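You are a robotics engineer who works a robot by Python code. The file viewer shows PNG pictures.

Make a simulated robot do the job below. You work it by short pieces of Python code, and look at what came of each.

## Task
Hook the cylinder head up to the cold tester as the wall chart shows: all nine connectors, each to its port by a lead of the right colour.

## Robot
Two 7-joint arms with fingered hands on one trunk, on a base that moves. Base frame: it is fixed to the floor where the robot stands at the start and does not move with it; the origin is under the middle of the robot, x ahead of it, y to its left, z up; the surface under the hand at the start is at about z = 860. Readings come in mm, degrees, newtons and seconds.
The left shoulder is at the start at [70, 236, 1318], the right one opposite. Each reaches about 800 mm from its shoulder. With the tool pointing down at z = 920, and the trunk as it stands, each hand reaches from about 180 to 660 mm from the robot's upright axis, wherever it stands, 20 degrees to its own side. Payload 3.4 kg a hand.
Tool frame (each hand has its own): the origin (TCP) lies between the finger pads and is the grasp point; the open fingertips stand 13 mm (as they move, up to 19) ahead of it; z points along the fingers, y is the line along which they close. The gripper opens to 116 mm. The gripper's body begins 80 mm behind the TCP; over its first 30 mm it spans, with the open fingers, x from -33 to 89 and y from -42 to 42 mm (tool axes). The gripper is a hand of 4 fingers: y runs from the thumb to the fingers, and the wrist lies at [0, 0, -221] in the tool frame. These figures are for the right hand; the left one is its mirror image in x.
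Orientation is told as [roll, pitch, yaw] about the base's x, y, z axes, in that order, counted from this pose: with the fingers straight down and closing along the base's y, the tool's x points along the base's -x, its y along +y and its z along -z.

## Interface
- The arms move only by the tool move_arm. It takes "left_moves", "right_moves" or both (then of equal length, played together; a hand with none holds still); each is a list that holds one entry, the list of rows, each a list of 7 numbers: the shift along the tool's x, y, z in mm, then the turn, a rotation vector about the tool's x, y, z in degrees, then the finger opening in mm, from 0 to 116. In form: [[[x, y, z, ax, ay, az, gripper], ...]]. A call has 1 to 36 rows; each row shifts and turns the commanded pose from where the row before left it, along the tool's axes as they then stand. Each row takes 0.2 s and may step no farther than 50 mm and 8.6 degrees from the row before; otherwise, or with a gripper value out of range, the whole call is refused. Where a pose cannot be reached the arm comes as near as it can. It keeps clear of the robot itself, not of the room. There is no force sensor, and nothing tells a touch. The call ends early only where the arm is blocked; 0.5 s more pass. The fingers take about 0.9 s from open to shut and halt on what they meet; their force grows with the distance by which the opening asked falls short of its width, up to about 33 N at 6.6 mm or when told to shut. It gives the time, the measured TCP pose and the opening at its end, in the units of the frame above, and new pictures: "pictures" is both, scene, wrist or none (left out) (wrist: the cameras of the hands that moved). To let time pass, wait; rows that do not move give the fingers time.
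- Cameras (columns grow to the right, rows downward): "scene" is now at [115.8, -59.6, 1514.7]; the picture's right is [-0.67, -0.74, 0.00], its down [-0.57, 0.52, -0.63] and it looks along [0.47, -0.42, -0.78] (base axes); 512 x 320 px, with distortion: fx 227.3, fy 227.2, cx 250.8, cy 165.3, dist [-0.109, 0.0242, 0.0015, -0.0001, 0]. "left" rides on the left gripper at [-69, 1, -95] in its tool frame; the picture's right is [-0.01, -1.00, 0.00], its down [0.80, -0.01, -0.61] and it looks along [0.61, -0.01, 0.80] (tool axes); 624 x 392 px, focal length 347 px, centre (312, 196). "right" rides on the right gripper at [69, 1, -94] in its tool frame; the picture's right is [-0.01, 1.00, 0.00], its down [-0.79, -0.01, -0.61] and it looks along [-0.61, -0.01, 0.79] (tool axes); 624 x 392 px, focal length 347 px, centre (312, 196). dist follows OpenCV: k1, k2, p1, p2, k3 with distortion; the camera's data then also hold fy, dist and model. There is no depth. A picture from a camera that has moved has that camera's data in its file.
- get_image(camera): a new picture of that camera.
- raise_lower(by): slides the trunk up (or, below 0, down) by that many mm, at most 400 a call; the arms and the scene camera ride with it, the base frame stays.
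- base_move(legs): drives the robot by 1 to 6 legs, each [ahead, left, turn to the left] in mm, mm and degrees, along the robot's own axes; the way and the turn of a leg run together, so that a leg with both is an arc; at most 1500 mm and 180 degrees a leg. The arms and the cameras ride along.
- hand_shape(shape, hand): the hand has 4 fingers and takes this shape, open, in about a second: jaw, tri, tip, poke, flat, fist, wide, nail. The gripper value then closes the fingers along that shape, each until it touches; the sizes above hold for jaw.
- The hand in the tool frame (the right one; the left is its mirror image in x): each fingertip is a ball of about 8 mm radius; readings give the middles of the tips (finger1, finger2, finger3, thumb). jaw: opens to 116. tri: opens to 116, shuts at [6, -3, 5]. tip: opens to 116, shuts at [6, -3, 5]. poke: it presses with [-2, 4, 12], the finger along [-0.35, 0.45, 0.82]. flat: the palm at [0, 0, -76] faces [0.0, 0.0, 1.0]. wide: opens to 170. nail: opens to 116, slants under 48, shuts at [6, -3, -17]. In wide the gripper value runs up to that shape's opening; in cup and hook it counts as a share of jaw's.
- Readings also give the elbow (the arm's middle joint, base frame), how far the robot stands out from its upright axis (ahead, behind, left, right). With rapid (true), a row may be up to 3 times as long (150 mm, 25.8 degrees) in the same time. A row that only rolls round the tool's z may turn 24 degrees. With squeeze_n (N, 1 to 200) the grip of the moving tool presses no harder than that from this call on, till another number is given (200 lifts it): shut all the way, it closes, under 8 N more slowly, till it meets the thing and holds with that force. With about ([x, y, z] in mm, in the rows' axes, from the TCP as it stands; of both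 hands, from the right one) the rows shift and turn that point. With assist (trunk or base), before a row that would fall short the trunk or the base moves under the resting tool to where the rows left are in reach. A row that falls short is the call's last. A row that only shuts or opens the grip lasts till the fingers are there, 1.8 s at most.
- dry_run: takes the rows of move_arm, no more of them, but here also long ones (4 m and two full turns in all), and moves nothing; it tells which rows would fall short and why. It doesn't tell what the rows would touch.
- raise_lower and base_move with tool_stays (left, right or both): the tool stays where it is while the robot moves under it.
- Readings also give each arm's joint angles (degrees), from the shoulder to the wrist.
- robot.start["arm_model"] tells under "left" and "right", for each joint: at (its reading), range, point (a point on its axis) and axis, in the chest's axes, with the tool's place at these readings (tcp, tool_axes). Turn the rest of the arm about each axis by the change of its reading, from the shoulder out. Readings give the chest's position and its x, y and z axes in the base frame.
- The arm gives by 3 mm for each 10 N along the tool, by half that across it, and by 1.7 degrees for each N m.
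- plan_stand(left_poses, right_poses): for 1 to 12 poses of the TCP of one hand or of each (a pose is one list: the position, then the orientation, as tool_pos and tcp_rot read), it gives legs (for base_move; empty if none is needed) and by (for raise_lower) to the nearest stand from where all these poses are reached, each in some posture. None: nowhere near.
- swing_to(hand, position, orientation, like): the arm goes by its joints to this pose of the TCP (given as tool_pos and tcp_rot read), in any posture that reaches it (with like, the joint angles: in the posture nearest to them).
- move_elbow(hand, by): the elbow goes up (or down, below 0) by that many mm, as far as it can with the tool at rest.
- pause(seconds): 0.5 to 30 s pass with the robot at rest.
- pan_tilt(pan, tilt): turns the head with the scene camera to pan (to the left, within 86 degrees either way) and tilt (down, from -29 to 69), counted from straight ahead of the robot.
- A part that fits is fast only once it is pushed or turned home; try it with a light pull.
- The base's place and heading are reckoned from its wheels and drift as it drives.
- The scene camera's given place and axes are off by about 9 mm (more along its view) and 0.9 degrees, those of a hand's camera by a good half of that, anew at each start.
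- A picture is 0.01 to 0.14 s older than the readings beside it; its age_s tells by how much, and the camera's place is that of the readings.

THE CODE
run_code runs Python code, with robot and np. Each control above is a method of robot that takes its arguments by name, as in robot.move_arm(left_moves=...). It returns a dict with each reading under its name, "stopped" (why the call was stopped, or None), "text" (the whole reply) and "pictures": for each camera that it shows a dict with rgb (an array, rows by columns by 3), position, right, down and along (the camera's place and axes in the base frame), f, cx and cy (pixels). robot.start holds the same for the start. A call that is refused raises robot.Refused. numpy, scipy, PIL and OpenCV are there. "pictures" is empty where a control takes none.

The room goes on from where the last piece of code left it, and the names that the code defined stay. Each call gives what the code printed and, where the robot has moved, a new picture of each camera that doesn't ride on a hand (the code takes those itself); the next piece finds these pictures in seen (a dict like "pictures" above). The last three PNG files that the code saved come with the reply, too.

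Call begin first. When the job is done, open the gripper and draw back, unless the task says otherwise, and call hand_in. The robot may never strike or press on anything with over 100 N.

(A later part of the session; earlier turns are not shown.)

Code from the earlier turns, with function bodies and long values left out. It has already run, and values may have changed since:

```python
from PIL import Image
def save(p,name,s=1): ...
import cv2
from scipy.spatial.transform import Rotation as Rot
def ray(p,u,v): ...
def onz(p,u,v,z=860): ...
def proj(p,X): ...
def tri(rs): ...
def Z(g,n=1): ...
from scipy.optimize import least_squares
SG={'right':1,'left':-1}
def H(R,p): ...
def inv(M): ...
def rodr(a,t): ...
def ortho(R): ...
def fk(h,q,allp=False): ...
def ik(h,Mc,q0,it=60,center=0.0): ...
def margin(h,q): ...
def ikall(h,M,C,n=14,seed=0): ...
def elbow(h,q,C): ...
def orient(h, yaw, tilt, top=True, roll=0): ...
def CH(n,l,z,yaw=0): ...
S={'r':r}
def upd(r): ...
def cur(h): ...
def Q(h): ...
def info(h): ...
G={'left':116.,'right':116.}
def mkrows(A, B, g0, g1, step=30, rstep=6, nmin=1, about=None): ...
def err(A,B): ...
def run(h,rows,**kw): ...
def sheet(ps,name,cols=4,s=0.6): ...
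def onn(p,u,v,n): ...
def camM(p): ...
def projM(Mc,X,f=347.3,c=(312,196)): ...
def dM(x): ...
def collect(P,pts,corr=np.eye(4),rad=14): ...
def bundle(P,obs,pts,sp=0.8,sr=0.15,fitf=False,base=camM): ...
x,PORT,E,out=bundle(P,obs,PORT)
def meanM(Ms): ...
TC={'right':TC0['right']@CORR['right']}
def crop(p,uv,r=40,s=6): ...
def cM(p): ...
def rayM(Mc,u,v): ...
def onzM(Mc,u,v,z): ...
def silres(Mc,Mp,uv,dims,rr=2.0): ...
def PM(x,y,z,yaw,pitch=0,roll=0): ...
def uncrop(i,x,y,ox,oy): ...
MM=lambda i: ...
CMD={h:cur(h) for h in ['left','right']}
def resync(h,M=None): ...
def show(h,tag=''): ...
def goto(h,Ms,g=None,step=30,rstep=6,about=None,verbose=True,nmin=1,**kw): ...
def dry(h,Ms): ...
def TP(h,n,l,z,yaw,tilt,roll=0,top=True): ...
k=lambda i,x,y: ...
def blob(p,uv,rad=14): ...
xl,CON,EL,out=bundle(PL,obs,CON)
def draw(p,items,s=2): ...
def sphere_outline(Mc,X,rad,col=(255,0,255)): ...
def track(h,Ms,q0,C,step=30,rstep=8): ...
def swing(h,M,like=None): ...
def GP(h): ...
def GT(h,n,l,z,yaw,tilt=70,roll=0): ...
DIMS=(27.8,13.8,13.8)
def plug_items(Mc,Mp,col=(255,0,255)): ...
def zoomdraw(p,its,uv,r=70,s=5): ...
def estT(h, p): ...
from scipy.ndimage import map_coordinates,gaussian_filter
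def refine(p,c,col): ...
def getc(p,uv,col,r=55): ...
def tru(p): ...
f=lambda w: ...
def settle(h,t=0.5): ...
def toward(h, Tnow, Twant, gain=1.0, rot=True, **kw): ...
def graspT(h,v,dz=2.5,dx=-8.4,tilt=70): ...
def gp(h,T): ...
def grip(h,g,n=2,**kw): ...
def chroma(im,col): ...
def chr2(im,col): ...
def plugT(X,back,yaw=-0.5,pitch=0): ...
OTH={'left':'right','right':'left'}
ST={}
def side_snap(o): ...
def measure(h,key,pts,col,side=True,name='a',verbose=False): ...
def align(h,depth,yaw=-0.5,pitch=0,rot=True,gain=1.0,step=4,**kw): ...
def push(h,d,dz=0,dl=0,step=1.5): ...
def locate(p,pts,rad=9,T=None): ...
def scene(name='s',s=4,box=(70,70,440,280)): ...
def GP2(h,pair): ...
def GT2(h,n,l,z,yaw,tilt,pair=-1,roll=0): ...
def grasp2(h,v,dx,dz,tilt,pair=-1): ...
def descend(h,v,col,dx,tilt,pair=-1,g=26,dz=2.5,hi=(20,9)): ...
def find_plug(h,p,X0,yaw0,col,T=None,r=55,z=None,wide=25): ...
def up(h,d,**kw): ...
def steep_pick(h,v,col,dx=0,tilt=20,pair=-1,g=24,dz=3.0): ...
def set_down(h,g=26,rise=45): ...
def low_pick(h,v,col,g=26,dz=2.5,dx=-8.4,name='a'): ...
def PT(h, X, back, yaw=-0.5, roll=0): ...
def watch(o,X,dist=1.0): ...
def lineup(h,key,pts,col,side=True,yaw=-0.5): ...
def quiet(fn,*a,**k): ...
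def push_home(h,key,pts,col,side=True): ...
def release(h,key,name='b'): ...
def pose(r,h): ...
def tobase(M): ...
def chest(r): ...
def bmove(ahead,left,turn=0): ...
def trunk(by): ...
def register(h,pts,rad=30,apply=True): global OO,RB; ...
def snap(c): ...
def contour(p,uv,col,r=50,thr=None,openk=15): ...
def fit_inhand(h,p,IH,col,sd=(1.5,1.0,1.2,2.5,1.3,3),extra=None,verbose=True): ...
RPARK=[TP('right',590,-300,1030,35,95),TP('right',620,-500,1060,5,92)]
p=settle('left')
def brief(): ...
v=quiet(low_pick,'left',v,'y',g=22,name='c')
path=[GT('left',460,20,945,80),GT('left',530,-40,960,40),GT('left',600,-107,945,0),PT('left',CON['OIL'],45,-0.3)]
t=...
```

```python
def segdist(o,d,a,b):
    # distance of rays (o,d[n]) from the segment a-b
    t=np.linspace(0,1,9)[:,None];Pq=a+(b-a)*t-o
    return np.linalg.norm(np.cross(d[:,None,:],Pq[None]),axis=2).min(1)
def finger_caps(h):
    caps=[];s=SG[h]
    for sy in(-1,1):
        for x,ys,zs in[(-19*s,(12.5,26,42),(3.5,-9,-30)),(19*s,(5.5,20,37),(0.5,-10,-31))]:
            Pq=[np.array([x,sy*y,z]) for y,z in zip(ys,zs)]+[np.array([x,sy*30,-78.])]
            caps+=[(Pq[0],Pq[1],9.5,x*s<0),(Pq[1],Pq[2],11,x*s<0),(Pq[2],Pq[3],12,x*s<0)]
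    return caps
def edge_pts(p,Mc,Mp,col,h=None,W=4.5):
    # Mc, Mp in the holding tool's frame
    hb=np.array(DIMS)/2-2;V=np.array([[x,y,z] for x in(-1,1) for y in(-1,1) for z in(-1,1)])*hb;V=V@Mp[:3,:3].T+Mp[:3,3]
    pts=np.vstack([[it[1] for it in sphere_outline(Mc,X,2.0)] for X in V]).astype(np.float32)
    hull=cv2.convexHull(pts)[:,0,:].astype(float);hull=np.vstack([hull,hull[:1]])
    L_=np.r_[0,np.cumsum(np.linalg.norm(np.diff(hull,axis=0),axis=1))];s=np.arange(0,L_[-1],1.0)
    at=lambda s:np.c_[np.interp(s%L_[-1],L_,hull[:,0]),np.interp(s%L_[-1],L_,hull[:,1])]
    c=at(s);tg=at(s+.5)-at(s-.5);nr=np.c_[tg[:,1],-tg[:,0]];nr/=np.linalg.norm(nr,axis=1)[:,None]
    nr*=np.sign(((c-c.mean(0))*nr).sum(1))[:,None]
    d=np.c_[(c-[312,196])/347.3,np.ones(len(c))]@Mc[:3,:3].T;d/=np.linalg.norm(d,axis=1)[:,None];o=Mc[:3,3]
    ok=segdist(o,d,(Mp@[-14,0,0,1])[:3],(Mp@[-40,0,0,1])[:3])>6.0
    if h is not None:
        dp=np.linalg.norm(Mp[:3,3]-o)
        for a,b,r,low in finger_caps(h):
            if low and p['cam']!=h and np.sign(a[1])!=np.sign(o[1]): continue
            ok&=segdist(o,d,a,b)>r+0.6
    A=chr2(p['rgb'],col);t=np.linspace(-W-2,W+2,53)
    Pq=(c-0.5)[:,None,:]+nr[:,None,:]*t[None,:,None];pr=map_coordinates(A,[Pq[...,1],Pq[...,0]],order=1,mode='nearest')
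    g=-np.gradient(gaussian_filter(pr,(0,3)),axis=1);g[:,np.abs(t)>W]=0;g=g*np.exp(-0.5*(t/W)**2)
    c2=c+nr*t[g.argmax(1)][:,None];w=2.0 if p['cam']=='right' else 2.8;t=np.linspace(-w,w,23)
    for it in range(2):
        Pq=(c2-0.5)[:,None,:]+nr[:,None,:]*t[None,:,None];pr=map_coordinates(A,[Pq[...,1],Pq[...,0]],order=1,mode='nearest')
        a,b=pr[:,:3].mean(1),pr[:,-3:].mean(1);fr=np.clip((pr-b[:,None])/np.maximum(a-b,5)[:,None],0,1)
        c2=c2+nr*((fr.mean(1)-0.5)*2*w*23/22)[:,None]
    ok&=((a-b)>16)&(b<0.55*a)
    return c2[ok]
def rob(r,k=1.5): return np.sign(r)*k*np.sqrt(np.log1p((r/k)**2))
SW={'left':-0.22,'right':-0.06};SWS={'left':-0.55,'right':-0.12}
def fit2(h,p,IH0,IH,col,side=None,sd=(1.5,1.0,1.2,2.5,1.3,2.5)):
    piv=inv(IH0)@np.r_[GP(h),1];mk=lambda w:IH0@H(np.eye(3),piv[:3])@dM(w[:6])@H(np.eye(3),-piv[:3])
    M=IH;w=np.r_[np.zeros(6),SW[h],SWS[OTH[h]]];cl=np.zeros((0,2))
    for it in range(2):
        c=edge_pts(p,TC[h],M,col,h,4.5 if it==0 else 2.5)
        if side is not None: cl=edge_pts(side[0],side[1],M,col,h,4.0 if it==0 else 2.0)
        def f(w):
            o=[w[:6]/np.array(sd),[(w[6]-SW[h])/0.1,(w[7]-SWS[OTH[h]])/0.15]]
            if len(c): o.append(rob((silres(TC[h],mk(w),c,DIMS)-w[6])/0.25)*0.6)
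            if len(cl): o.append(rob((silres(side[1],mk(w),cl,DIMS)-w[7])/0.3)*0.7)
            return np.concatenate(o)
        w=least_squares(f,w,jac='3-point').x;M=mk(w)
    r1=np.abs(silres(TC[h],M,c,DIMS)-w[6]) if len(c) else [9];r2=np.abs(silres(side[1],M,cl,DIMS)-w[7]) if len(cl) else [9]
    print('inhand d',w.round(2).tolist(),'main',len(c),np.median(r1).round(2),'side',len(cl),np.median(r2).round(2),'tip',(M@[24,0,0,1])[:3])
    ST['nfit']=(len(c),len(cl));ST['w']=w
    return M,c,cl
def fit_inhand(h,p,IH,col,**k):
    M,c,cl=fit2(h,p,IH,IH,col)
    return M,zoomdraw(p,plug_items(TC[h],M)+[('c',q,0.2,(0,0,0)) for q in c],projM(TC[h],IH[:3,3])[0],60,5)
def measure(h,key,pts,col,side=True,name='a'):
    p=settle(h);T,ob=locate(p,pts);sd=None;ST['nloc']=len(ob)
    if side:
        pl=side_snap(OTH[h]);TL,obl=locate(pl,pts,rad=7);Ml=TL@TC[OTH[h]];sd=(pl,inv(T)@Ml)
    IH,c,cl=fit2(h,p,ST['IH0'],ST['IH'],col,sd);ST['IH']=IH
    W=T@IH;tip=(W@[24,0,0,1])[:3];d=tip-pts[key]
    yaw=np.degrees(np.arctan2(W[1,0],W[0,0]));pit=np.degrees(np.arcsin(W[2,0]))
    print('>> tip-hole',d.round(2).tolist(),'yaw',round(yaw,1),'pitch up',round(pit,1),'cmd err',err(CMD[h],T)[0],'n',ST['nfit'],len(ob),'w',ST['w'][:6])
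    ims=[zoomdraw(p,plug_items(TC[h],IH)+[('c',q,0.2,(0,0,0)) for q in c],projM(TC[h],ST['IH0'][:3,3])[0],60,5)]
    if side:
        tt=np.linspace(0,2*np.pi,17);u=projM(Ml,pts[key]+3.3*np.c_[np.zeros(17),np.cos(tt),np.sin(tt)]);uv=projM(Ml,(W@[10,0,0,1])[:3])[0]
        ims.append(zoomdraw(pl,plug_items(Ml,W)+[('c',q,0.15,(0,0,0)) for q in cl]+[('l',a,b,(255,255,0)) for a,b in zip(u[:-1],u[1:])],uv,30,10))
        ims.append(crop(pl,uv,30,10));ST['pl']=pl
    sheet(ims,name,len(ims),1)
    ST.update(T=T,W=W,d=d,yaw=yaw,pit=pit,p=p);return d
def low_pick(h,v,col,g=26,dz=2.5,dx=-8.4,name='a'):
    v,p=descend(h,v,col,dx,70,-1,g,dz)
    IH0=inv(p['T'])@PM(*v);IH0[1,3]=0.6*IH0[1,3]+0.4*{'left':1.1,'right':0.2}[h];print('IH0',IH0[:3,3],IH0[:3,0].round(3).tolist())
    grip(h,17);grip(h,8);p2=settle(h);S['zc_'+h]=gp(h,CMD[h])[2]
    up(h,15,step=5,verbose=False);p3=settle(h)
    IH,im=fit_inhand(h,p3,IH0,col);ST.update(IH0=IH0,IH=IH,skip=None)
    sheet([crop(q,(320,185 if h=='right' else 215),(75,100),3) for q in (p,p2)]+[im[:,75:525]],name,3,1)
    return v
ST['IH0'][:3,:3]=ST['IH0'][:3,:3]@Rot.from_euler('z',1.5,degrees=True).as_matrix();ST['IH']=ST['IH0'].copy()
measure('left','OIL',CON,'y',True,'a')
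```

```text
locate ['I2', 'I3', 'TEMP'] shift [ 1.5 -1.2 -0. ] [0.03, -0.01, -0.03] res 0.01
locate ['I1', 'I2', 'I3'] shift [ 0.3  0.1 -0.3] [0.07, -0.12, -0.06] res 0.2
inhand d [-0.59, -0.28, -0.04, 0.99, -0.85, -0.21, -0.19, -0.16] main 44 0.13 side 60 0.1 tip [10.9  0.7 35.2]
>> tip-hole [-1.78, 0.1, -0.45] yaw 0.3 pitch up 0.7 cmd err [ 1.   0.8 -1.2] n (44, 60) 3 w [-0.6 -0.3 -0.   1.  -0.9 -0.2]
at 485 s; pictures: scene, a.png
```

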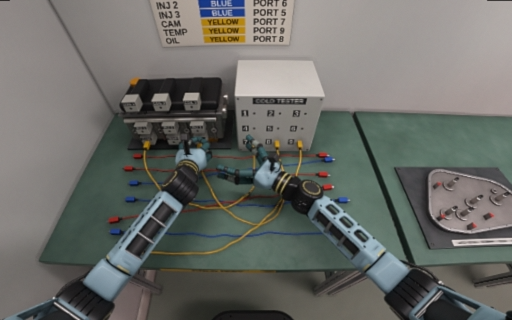

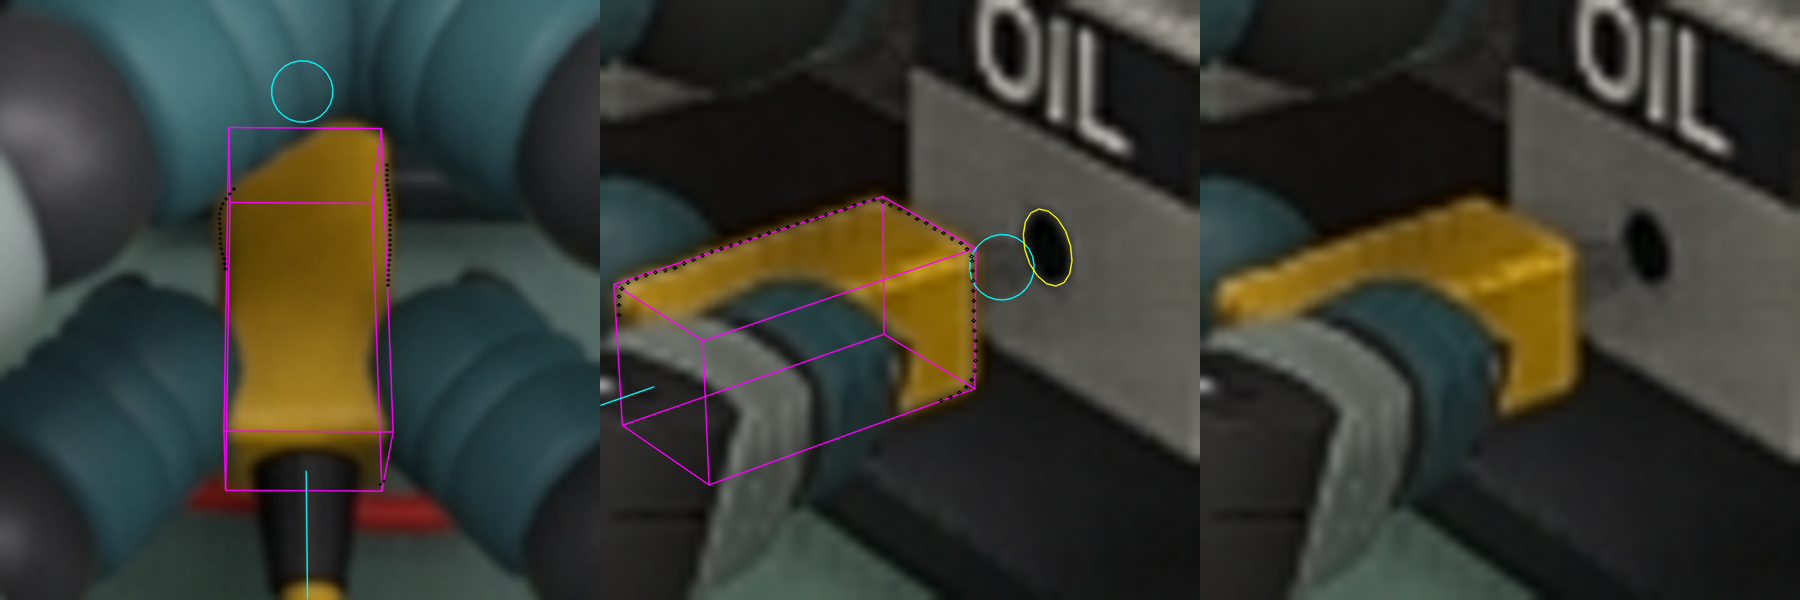

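```python
ST['lag0']=err(CMD['left'],ST['T'])[0][0]
if push_home('left','OIL',CON,'y'):
    release('left','OIL')
    goto('right',RPARK)
    path=[GT('left',590,-80,990,15),GT('left',470,0,975,60),GT('left',360,6,912,90)]
    t=dry('left',path+[GT('left',360,6,870,90)]);print(t)
    if 'every' in t:
        goto('left',path,g=36)
        p=settle('left');v,im=find_plug('left',p,[360,15],90,'y');save(p,'c',1.5)
```

```text
push depth [2.75, -0.27, -0.06] lag 1.9 yaw -0.5 pit 1.1 tip [10.7  0.3 34.9]
push depth [4.7, -0.13, -0.05] lag 3.0 yaw 0.0 pit 0.3 tip [11.2  0.7 34.6]
push depth [6.39, -0.12, -0.12] lag 4.5 yaw -0.0 pit -1.0 tip [11.9  0.5 34.6]
push depth [10.32, -0.11, -0.11] lag 4.4 yaw -0.1 pit 0.3 tip [11.1  0.4 34.6]
push depth [10.45, -0.08, -0.12] lag 5.7 yaw -0.1 pit -0.3 tip [11.3  0.5 34.4]
pull depth [10.2, -0.08, -0.05] lag -0.9 yaw -0.0 pit 0.2 tip [11.1  0.4 35.4]
HOME
 right at [ 618.5 -499.5 1056.7] err [-1.5  0.5 -3.3] [0.2 0.1 0.3] q [-8, 32, -17, 120, 134, 25, -18] elb [ 127. -655. 1025.] w 116.1
every row is in reach
 left at [359.2   8.4 930.6] err [-0.8  0.6 -1. ] [ 0.1 -0.1  0.1] q [-18, -9, -23, 111, 94, 110, 0] elb [ 74. -94. 999.] w 35.5
plug [363.62, 18.35, 867.0, 90.3] swell -0.0 med res 0.07 n 146 outl 17
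at 507 s; pictures: scene, a.png, b.png, c.png
```

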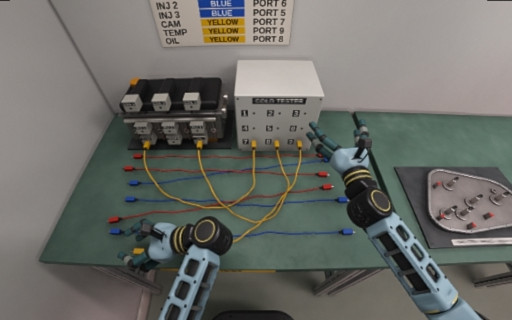

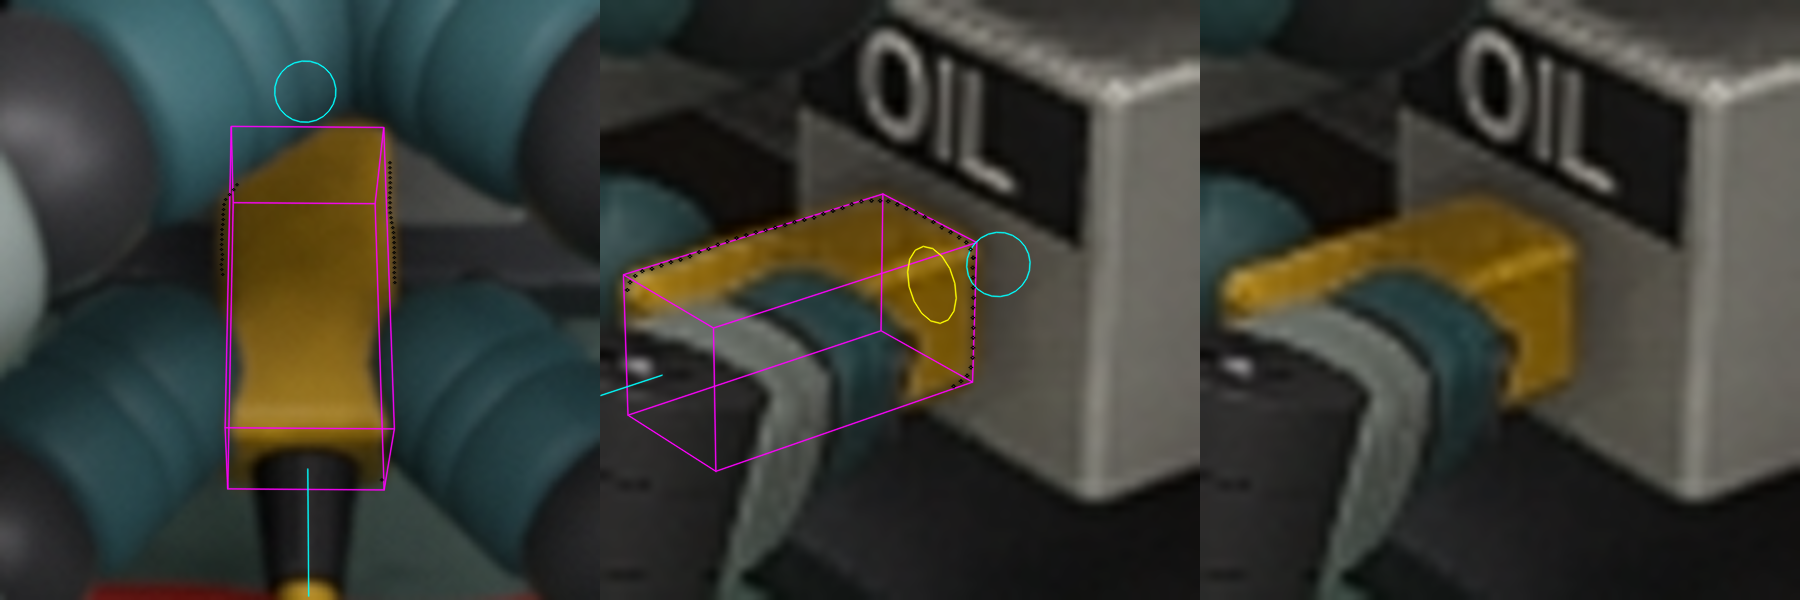

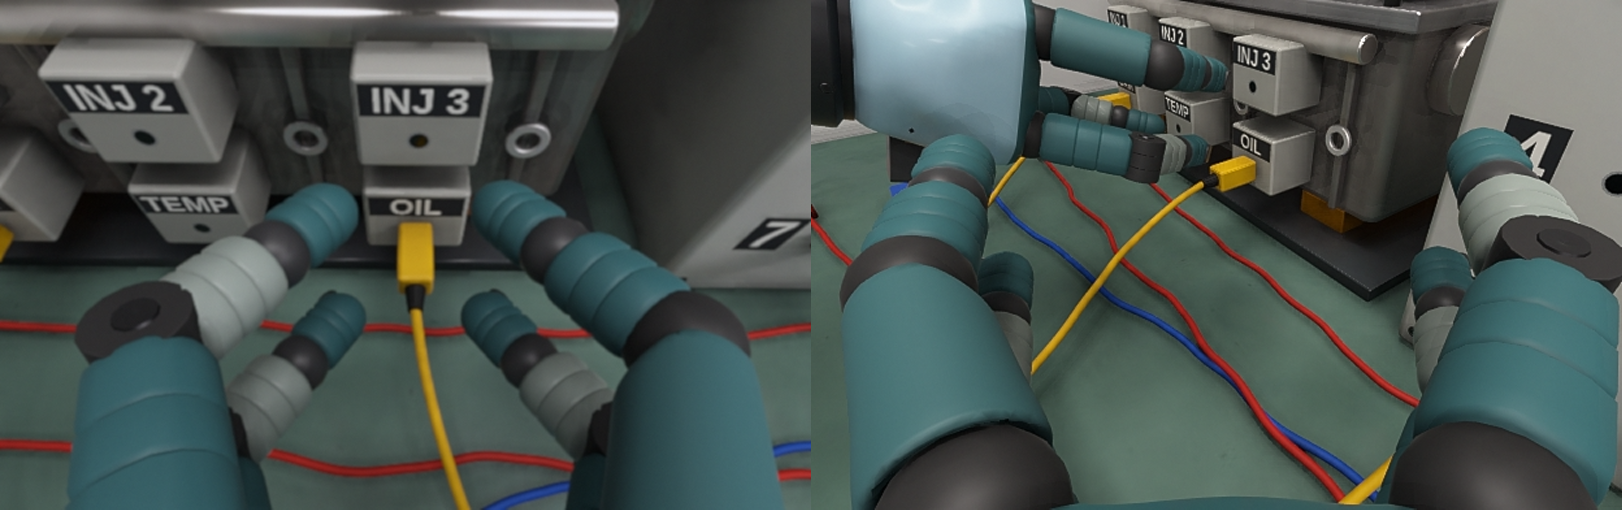

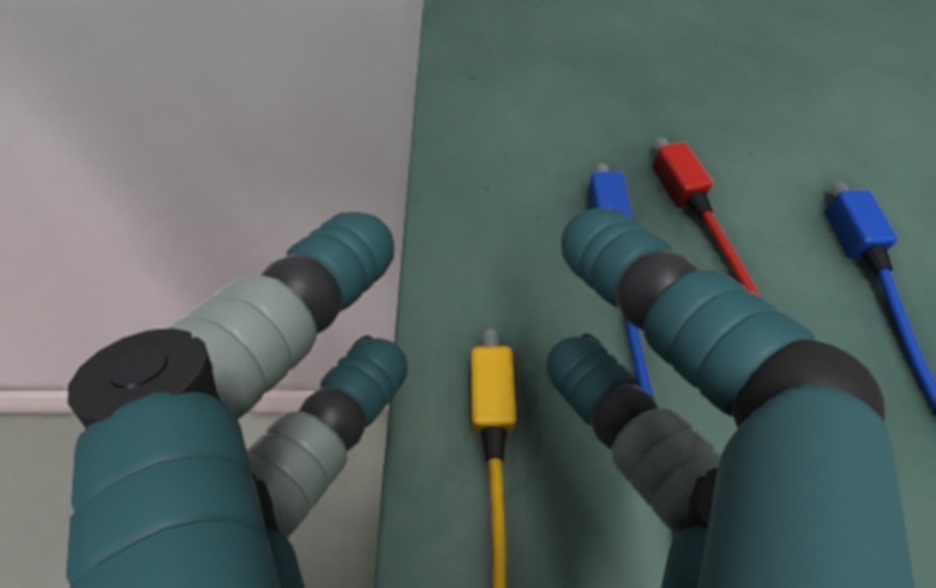

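```python
def lineup(h,key,pts,col,side=True,yaw=-0.5):
    ST['skip']=None;z0=0.2 if h=='right' else 0.0
    measure(h,key,pts,col,side,'a')
    align(h,-12,yaw=yaw,step=10,verbose=False);d=measure(h,key,pts,col,side,'a');ST['skip']=key
    if np.hypot(d[1],d[2])>3.5: print('>> SUSPECT');return None
    align(h,-3,yaw=yaw,verbose=False);d=measure(h,key,pts,col,side,'a')
    for i in range(4):
        if np.hypot(d[1],d[2]-z0)<0.6: break
        if np.hypot(d[1],d[2])>3.5: print('>> SUSPECT');return None
        ST['d']=d-[0,0,z0];align(h,-2,rot=False,gain=0.85,verbose=False);d=measure(h,key,pts,col,side,'a')
    ST['lag0']=err(CMD[h],ST['T'])[0][0];show(h)
    return d
v=quiet(low_pick,'left',v,'y',g=24,name='c');print(S['log'][-560:])
path=[GT('left',385,5,945,80),GT('left',500,-15,965,40),GT('left',600,-16,945,0),PT('left',CON['TEMP'],45,-0.3)]
t=dry('left',path);print(t)
if 'every' in t:
    goto('left',path,step=20,rstep=5)
    wp=[TP('right',595,-330,1030,35,95),watch('right',CON['TEMP'])]
    t=dry('right',wp);print(t)
    if 'every' in t:
        goto('right',wp)
        quiet(lineup,'left','TEMP',CON,'y',yaw=-0.3);brief();sheet([ST['p'],ST['pl']],'b',2,1.3)
```

```text
ug [363.54, 18.15, 867.0, 90.14] swell -0.1 med res 0.06 n 171 outl 10
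left over [0.  0.1 0.2]
 left at [363.1  10.1 888.3] err [-0.7 -0.3 -2.1] [ 0.3 -0.1  0.1] q [-16, -8, -21, 102, 98, 108, 8] elb [ 81. -95. 997.] w 24.4
IH0 [18.3  0.4 13.8] [-0.34, -0.008, 0.94]
grip 17 17.6 [[-18.1, 16.2, 4.4], [18.5, 19.3, 5.2], [18.8, -18.2, 6.3], [-18.8, -16.4, 4.9]]
grip 8 8.2 [[-18.5, 8.7, 4.0], [18.9, 14.3, 5.3], [19.2, -13.6, 5.2], [-18.8, -10.1, 4.8]]
inhand d [-0.03, 0.57, 0.19, -0.17, -0.02, 1.17, -0.19, -0.12] main 43 0.02 side 0 9.0 tip [ 9.9  1.4 36.3]

every row is in reach
 left at [641.1 -16.4 930.1] err [-1.   0.6 -2.4] [ 0.1 -0.   0. ] q [-1, 35, -21, 105, 162, 31, -36] elb [ 153.  107. 1031.] w 8.0
every row is in reach
 right at [ 605.  -142.3  969. ] err [ 0.   1.  -0.8] [ 0.  0. -0.] q [20, 3, -43, 73, 128, -16, -22] elb [ 245. -512. 1010.] w 116.1
>> tip-hole [-43.92, 1.74, -2.39] yaw -0.1 pitch up 1.6 cmd err [-0.5  1.3 -1.7] n (44, 73) 1 w [ 1.5  0.6 -1.5  0.1 -1.7  1.4]
>> tip-hole [-11.57, -1.12, 1.24] yaw -0.5 pitch up 0.2 cmd err [-0.1  0.5 -0.7] n (43, 67) 4 w [ 1.5  0.5 -1.3  0.3 -1.8  1.3]
>> tip-hole [-2.9, -0.11, -0.45] yaw -0.0 pitch up 0.0 cmd err [ 0.2  0.3 -1.4] n (44, 63) 3 w [ 1.2  0.4 -1.1  0.8 -1.6  1.3]
 left at [683.6 -16.7 933.3] err [ 0.3  0.9 -1.4] [-0.2 -0.3  0.2] q [19, 45, -42, 97, 163, 35, -18] elb [ 219.  138. 1074.] w 8.0
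at 531 s; pictures: scene, c.png, a.png, b.png
```

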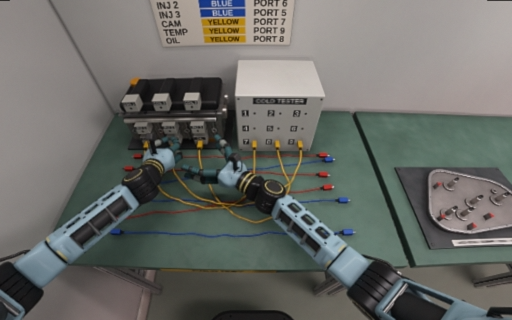

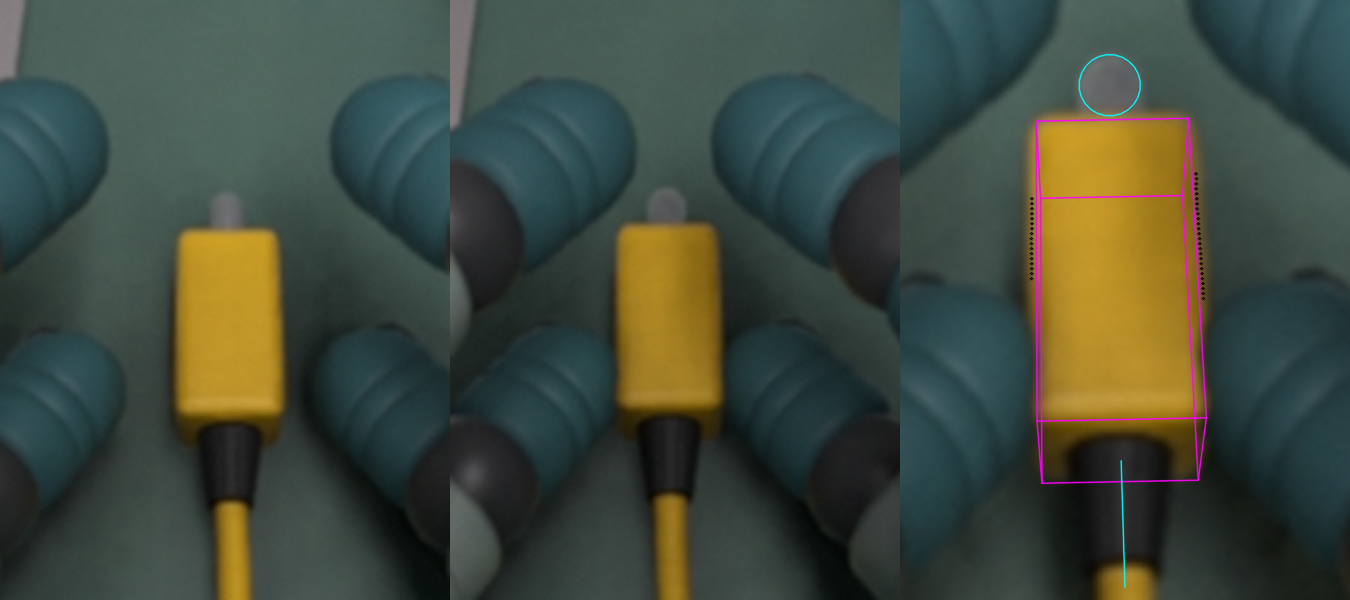

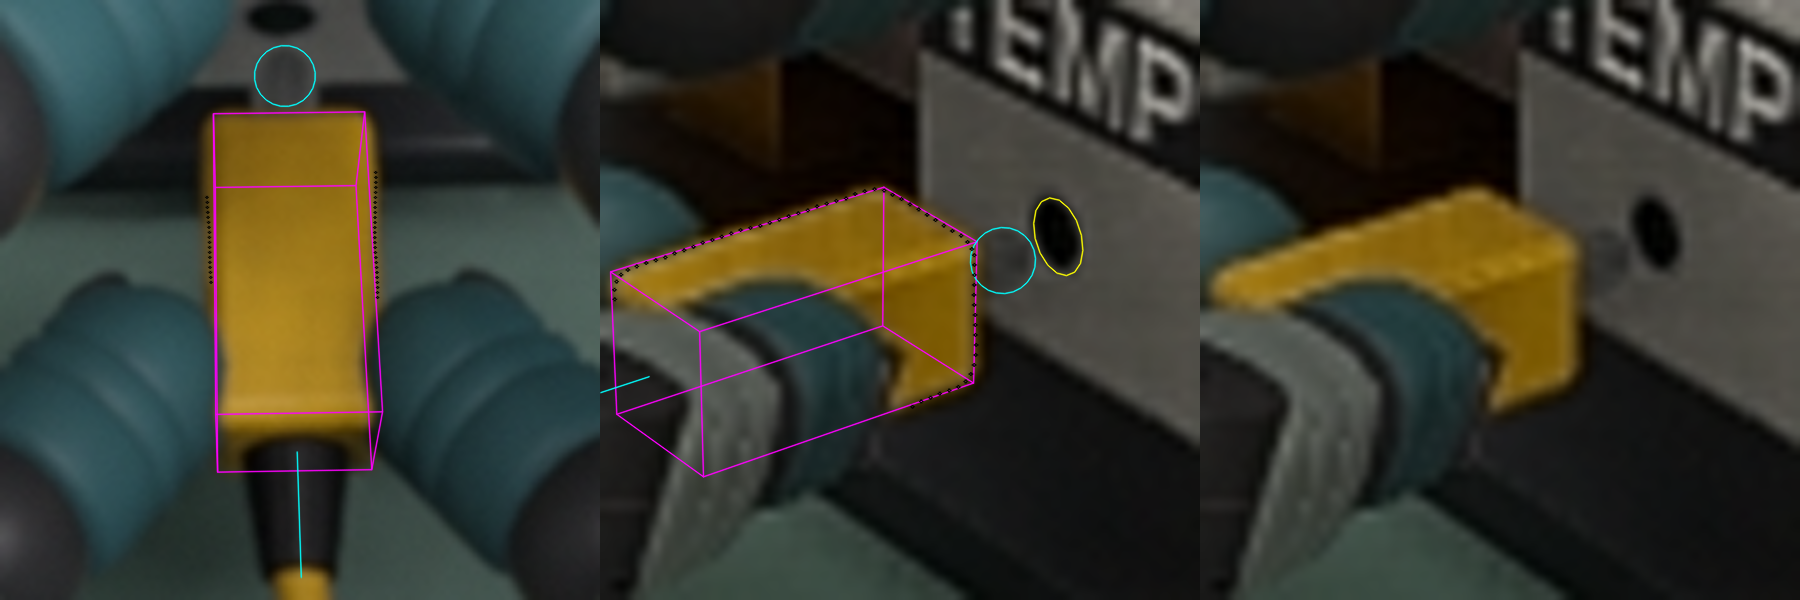

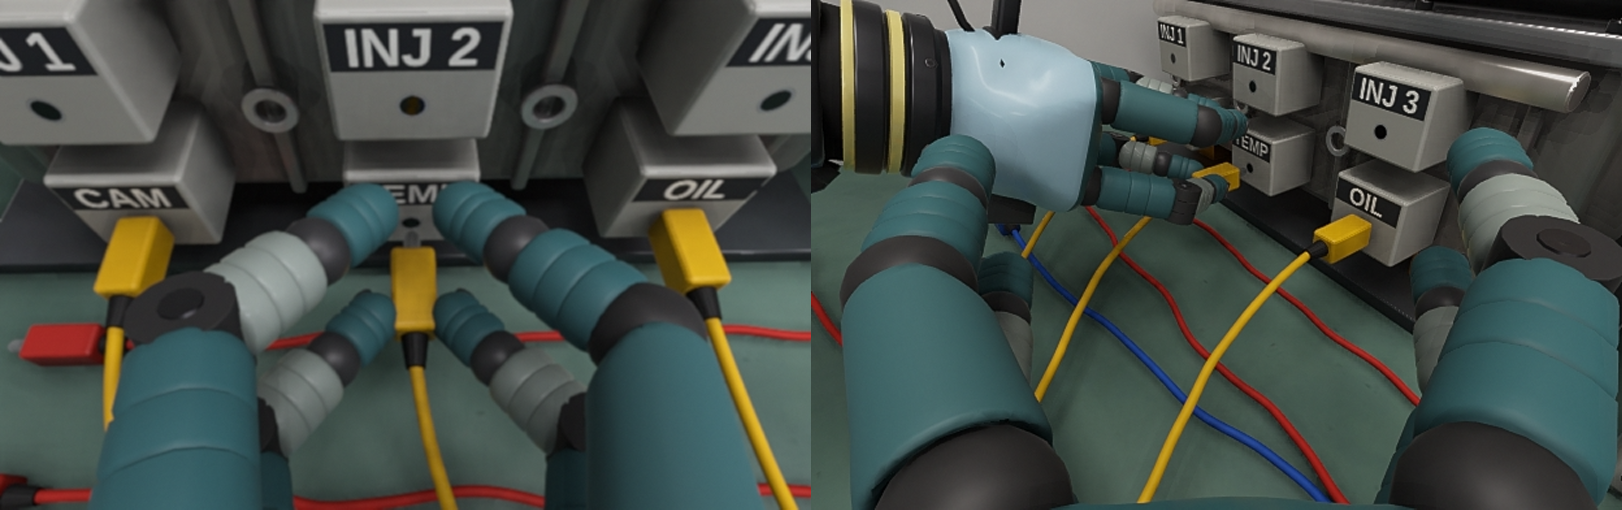

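```python
grip('left',4)
print(dry('left',H(np.eye(3),[20,0,0])@CMD['left']))
def recentre(h,key,pts,col,side=True):
    z0=0.2 if h=='right' else 0.0
    d=measure(h,key,pts,col,side,'a')
    for i in range(4):
        if np.hypot(d[1],d[2]-z0)<0.6: break
        if np.hypot(d[1],d[2])>3.5: print('>> SUSPECT');return False
        ST['d']=d-[0,0,z0];align(h,-2,rot=False,gain=0.85,verbose=False);d=measure(h,key,pts,col,side,'a')
    ST['lag0']=err(CMD[h],ST['T'])[0][0];return np.hypot(d[1],d[2]-z0)<0.9
ok=quiet(recentre,'left','TEMP',CON,'y');brief()
if ok and push_home('left','TEMP',CON,'y'):
    release('left','TEMP')
    goto('right',RPARK)
    goto('left',[GT('left',610,20,1020,10),TP('left',600,110,1100,25,70)])
    scene(box=(60,50,430,280))
```

```text
grip 4 7.4 [[-18.4, 4.4, 2.3], [19.5, 12.3, 3.8], [18.9, -12.6, 5.0], [-18.7, -5.7, 2.1]]
every row is in reach
>> tip-hole [-3.03, 0.1, -0.33] yaw 0.3 pitch up 0.1 cmd err [ 0.3  0.3 -1.4] n (43, 64) 3 w [ 1.   0.5 -1.   0.8 -1.7  1.6]
push depth [2.82, -0.18, 0.49] lag 1.6 yaw -0.6 pit -1.0 tip [10.4  1.2 37.2]
push depth [4.34, -0.08, 0.2] lag 3.3 yaw -0.7 pit -1.3 tip [10.5  1.1 36.9]
push depth [5.91, 0.11, 0.16] lag 4.8 yaw -0.3 pit -1.7 tip [10.6  1.2 36.6]
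push depth [9.97, -0.12, 0.2] lag 4.3 yaw -0.1 pit -1.2 tip [10.5  1.4 36.5]
push depth [9.89, 0.04, 0.38] lag 5.8 yaw 0.3 pit -0.8 tip [10.2  1.6 36.1]
pull depth [9.96, -0.05, 0.19] lag -1.1 yaw 0.0 pit -1.0 tip [10.3  1.5 37.5]
HOME
 right at [ 622.9 -499.5 1057.6] err [ 2.9  0.5 -2.4] [ 0.2 -0.2  0.2] q [-7, 32, -18, 119, 133, 25, -17] elb [ 132. -654. 1025.] w 116.1
 left at [641.4  -1.  990. ] err [  41.4 -111.  -110. ] [  0.2   0.1 -22.1] q [51, 66, -83, 114, 163, 52, 9] elb [ 242.  195. 1179.] w 28.3
at 552 s; pictures: scene, a.png, b.png, s.png
```

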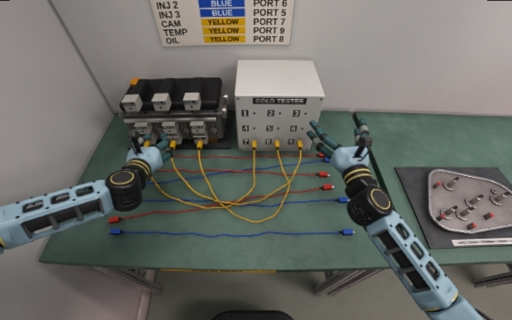

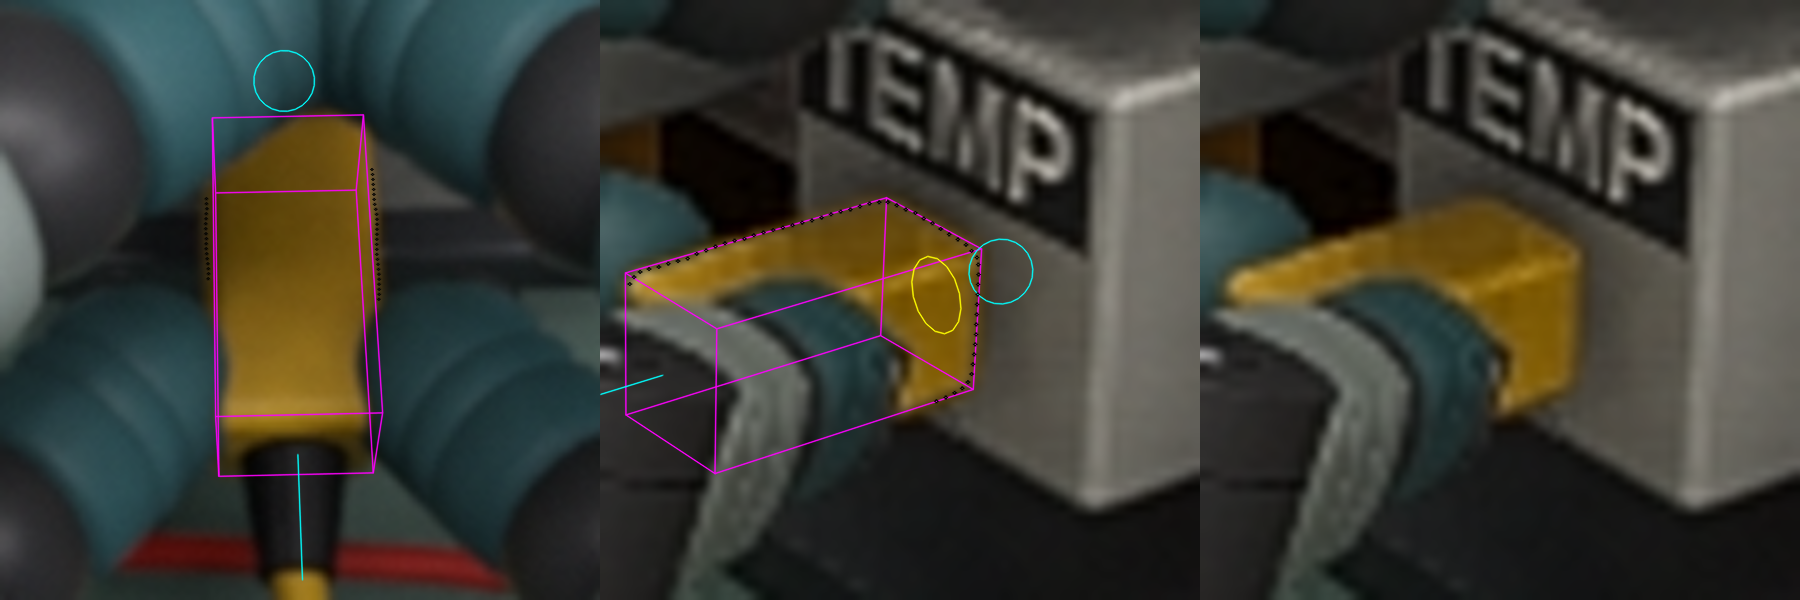

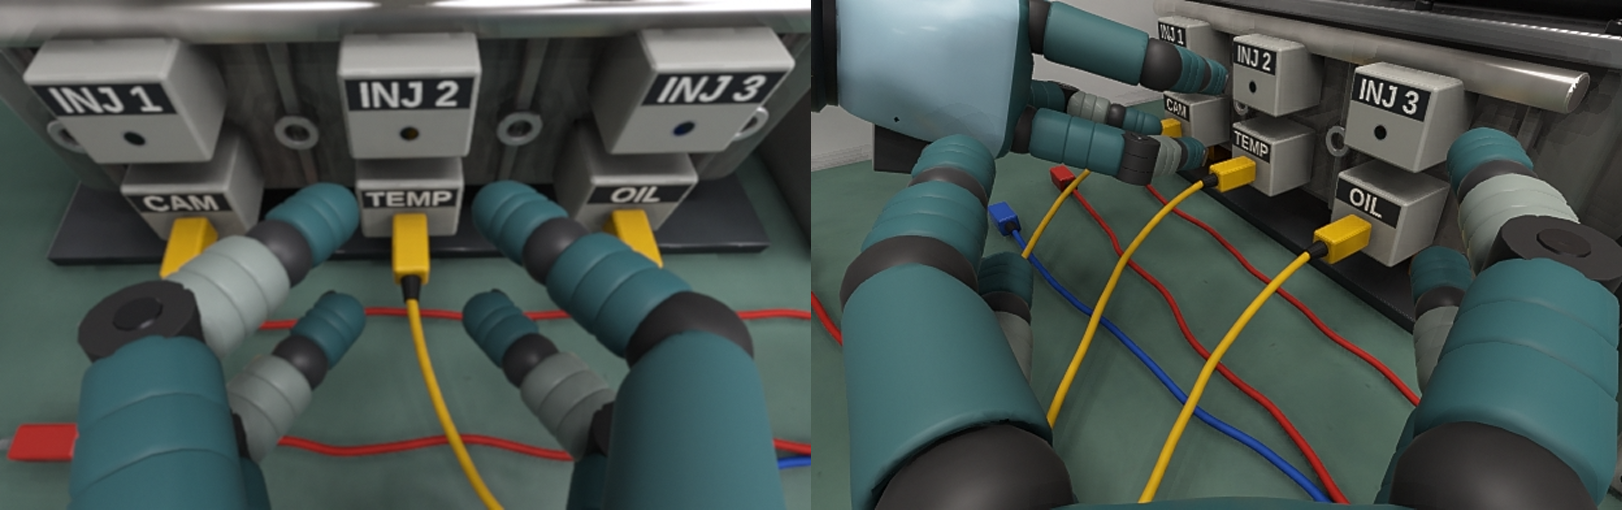

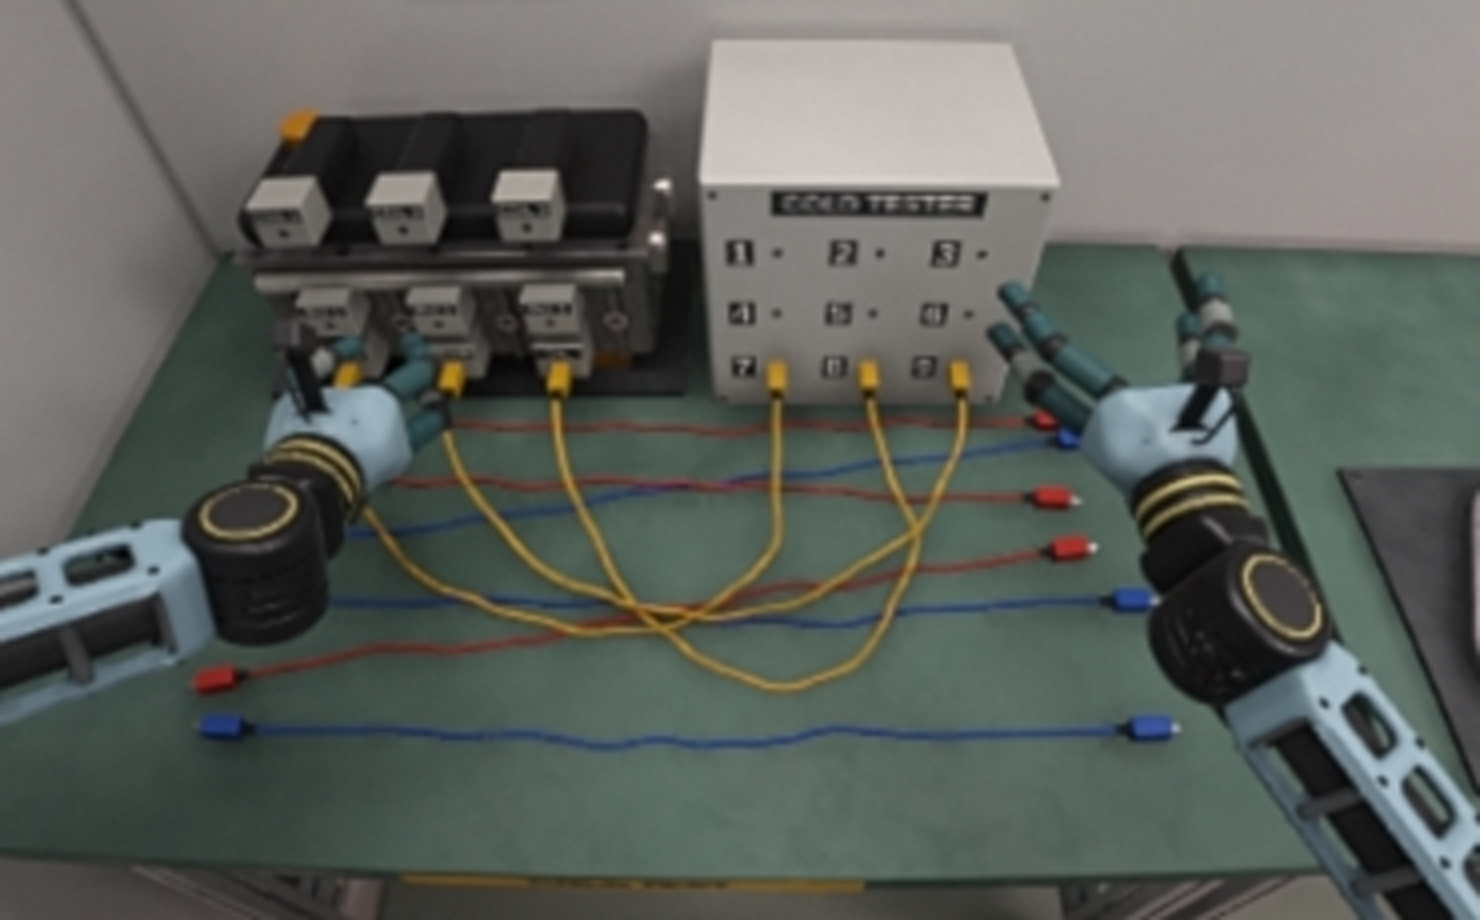

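```python
resync('left')
def goto(h,Ms,g=None,step=30,rstep=6,about=None,verbose=True,nmin=1,tol=9.5,**kw):
    if isinstance(Ms,np.ndarray) and Ms.ndim==2: Ms=[Ms]
    if g is not None: G[h]=float(g)
    rows=[];A=CMD[h]
    for B in Ms: rows+=mkrows(A,B,G[h],G[h],step,rstep,nmin,about=about);A=B
    ok=True;A=CMD[h]
    for i in range(0,len(rows),36):
        r=upd(robot.move_arm(**{h+'_moves':[rows[i:i+36]]},**kw))
        for row in rows[i:i+36]: A=A@H(Rot.from_rotvec(np.radians(row[3:6])).as_matrix(),row[:3])
        e=err(A,cur(h))
        odd={k:v for k,v in r.items() if 'short' in k or 'reach' in k or 'row' in k}
        if odd: print('NOTE',odd)
        if r.get('stopped') or odd or np.linalg.norm(e[0])>tol+1.5 or np.linalg.norm(e[1])>2.2: ok=False;print('NOTE move fell short',e);break
    CMD[h]=Ms[-1].copy();e=err(CMD[h],cur(h))
    if verbose or not ok: show(h)
    if not ok: resync(h);raise RuntimeError('move fell short')
    return ok
print([k for k in S['r'].keys()])
r=upd(robot.move_elbow(hand='left',by=-130));resync('left');show('left');print([l for l in r['text'].split('\n') if not l.startswith(('left_','right_'))])
```

```text
['stopped', 'text', 'time', 'left_tool_pos', 'left_tcp_rot', 'left_gripper_width', 'left_shape', 'left_fingertips', 'left_joint angles', 'left_elbow', 'left hand out of reach, approached as far as the arm can', 'right_tool_pos', 'right_tcp_rot', 'right_gripper_width', 'right_shape', 'right_fingertips', 'right_joint angles', 'right_elbow', "left joints allow a turn about the tool's z of", 'trunk travel left (down, up)', 'robot x, y, heading', 'stands out', 'chest position', 'chest axes', 'head pan, tilt', 'pictures']
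 left at [641.1  -1.1 990. ] err [0. 0. 0.] [0. 0. 0.] q [36, 64, -65, 114, 164, 50, 1] elb [ 223.  194. 1155.] w 28.3
['time: 552.6', 'left hand out of reach, approached as far as the arm can: row 1', 'trunk travel left (down, up): [-770.0, 170.0]', 'robot x, y, heading: [-37.6, -287.9, -19.8]', 'stands out: [607.0, 263.0, 543.0, 449.0]', 'chest position: [-34.0, -283.0, 1259.9]', 'chest axes: [[0.9408, -0.339, -0.0018], [0.339, 0.9408, -0.0004], [0.0018, -0.0003, 1.0]]', 'head pan, tilt: [0.1, 52.0]']
at 553 s; pictures: scene
```

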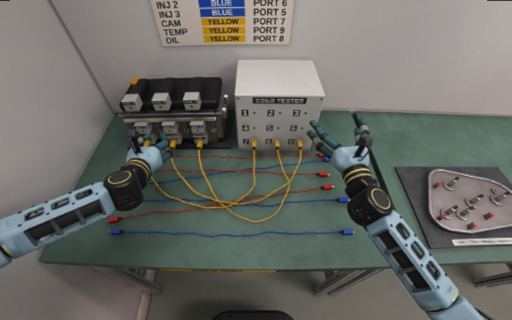

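```python
M=TP('left',640,0,1000,3,92);print(dry('left',M));goto('left',M)
r=upd(robot.move_elbow(hand='left',by=-130));resync('left');show('left')
ps=snap('scene')
PLUG={'r3L':(448,112,100),'r3R':(564,-513,-85),'r2L':(633,137,90),'r2R':(612,-508,-94),'b2L':(520,90,90),'b2R':(520,-555,-90),'b1L':(581,97,93),'b1R':(678,-545,-85),'r1L':(688,122,90),'r1R':(700,-525,-90),'b3L':(415,100,90),'b3R':(418,-545,-90)}
print(dry('left',[TP('left',600,60,1000,35,80),GT('left',500,100,960,85,45),GT('left',448,112,912,100,30),GT('left',448,112,870,100,30),GT('left',440,105,940,95,30),GT('left',330,100,940,90,30),GT('left',350,100,870,80,30)]))
print(dry('right',[TP('right',600,-540,1020,-35,80),GT('right',564,-513,960,-80,45),GT('right',564,-513,870,-85,30),GT('right',500,-525,940,-90,30),GT('right',330,-535,940,-90,30),GT('right',350,-535,870,-80,30)]))
```

```text
every row is in reach
 left at [640.4  -0.7 999.5] err [ 0.4 -0.7 -0.5] [-0.1  0.2  0.5] q [26, 58, -64, 106, 122, 54, 27] elb [ 215.  176. 1112.] w 28.3
 left at [640.8  -1.4 998.9] err [0. 0. 0.] [0. 0. 0.] q [-10, 9, -1, 105, 127, 8, -29] elb [115.  -0. 990.] w 28.3
every row is in reach
right hand would fall short: row 15, 16, 17, 18, 19 (row 15: the arm would meet the robot's body; short by 35.0 mm and 2.0 degrees; another posture of the arm reaches the last pose; with assist the robot looks for a place from which the rows are in reach)
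at 556 s; pictures: scene
```

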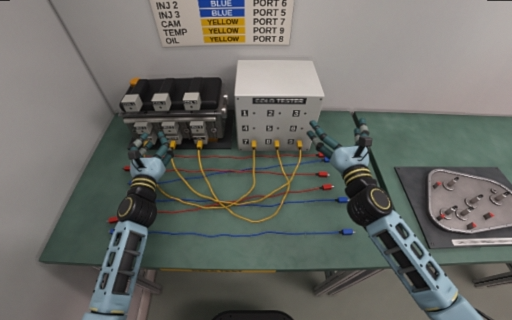

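```python
LPARK=TP('left',610,-40,1060,10,88)
goto('left',LPARK,g=116)
bmove(0,48)
goto('right',TP('right',630,-400,1030,0,85))
p=register('right',PORT,16)
path=[GT('right',570,-480,1000,-35),GT('right',450,-540,970,-75),GT('right',418,-537,912,-90)]
t=dry('right',path+[GT('right',418,-537,870,-90)]);print(t)
if 'every' in t:
    goto('right',path,g=36)
    p=settle('right');v,im=find_plug('right',p,[418,-545],-90,'b');save(p,'a',1.5);Image.fromarray(im).save('b.png')
```

```text
left at [ 610.8  -41.  1059.6] err [ 0.8 -1.  -0.4] [-0.2  0.2 -0.3] q [-10, 13, -12, 123, 136, 35, -39] elb [114.  12. 996.] w 115.1
chest [  59.9 -232.8 1263.3] yaw -0.0
 right at [ 632.1 -397.7 1030.3] err [2.1 2.3 0.3] [ 0.1 -0.1 -0.1] q [1, 24, -29, 115, 136, 40, -26] elb [ 163. -564. 1006.] w 116.1
register [1, 2, 3, 5, 6] w [0.85, 1.65, 0.66, -0.2] res [0.1, 0.1, 0.0, 0.1, 0.1] shift at holes [ 0.3 -0.6  0.7]
every row is in reach
 right at [ 417.8 -538.7  931.9] err [-0.2  0.1  0.3] [-0.2  0.   0.1] q [-7, -8, -18, 102, 98, 108, -2] elb [ 124. -421.  991.] w 35.8
plug [418.29, -541.67, 867.0, -90.1] swell -0.01 med res 0.03 n 132 outl 0
at 567 s; pictures: scene, a.png, b.png
```

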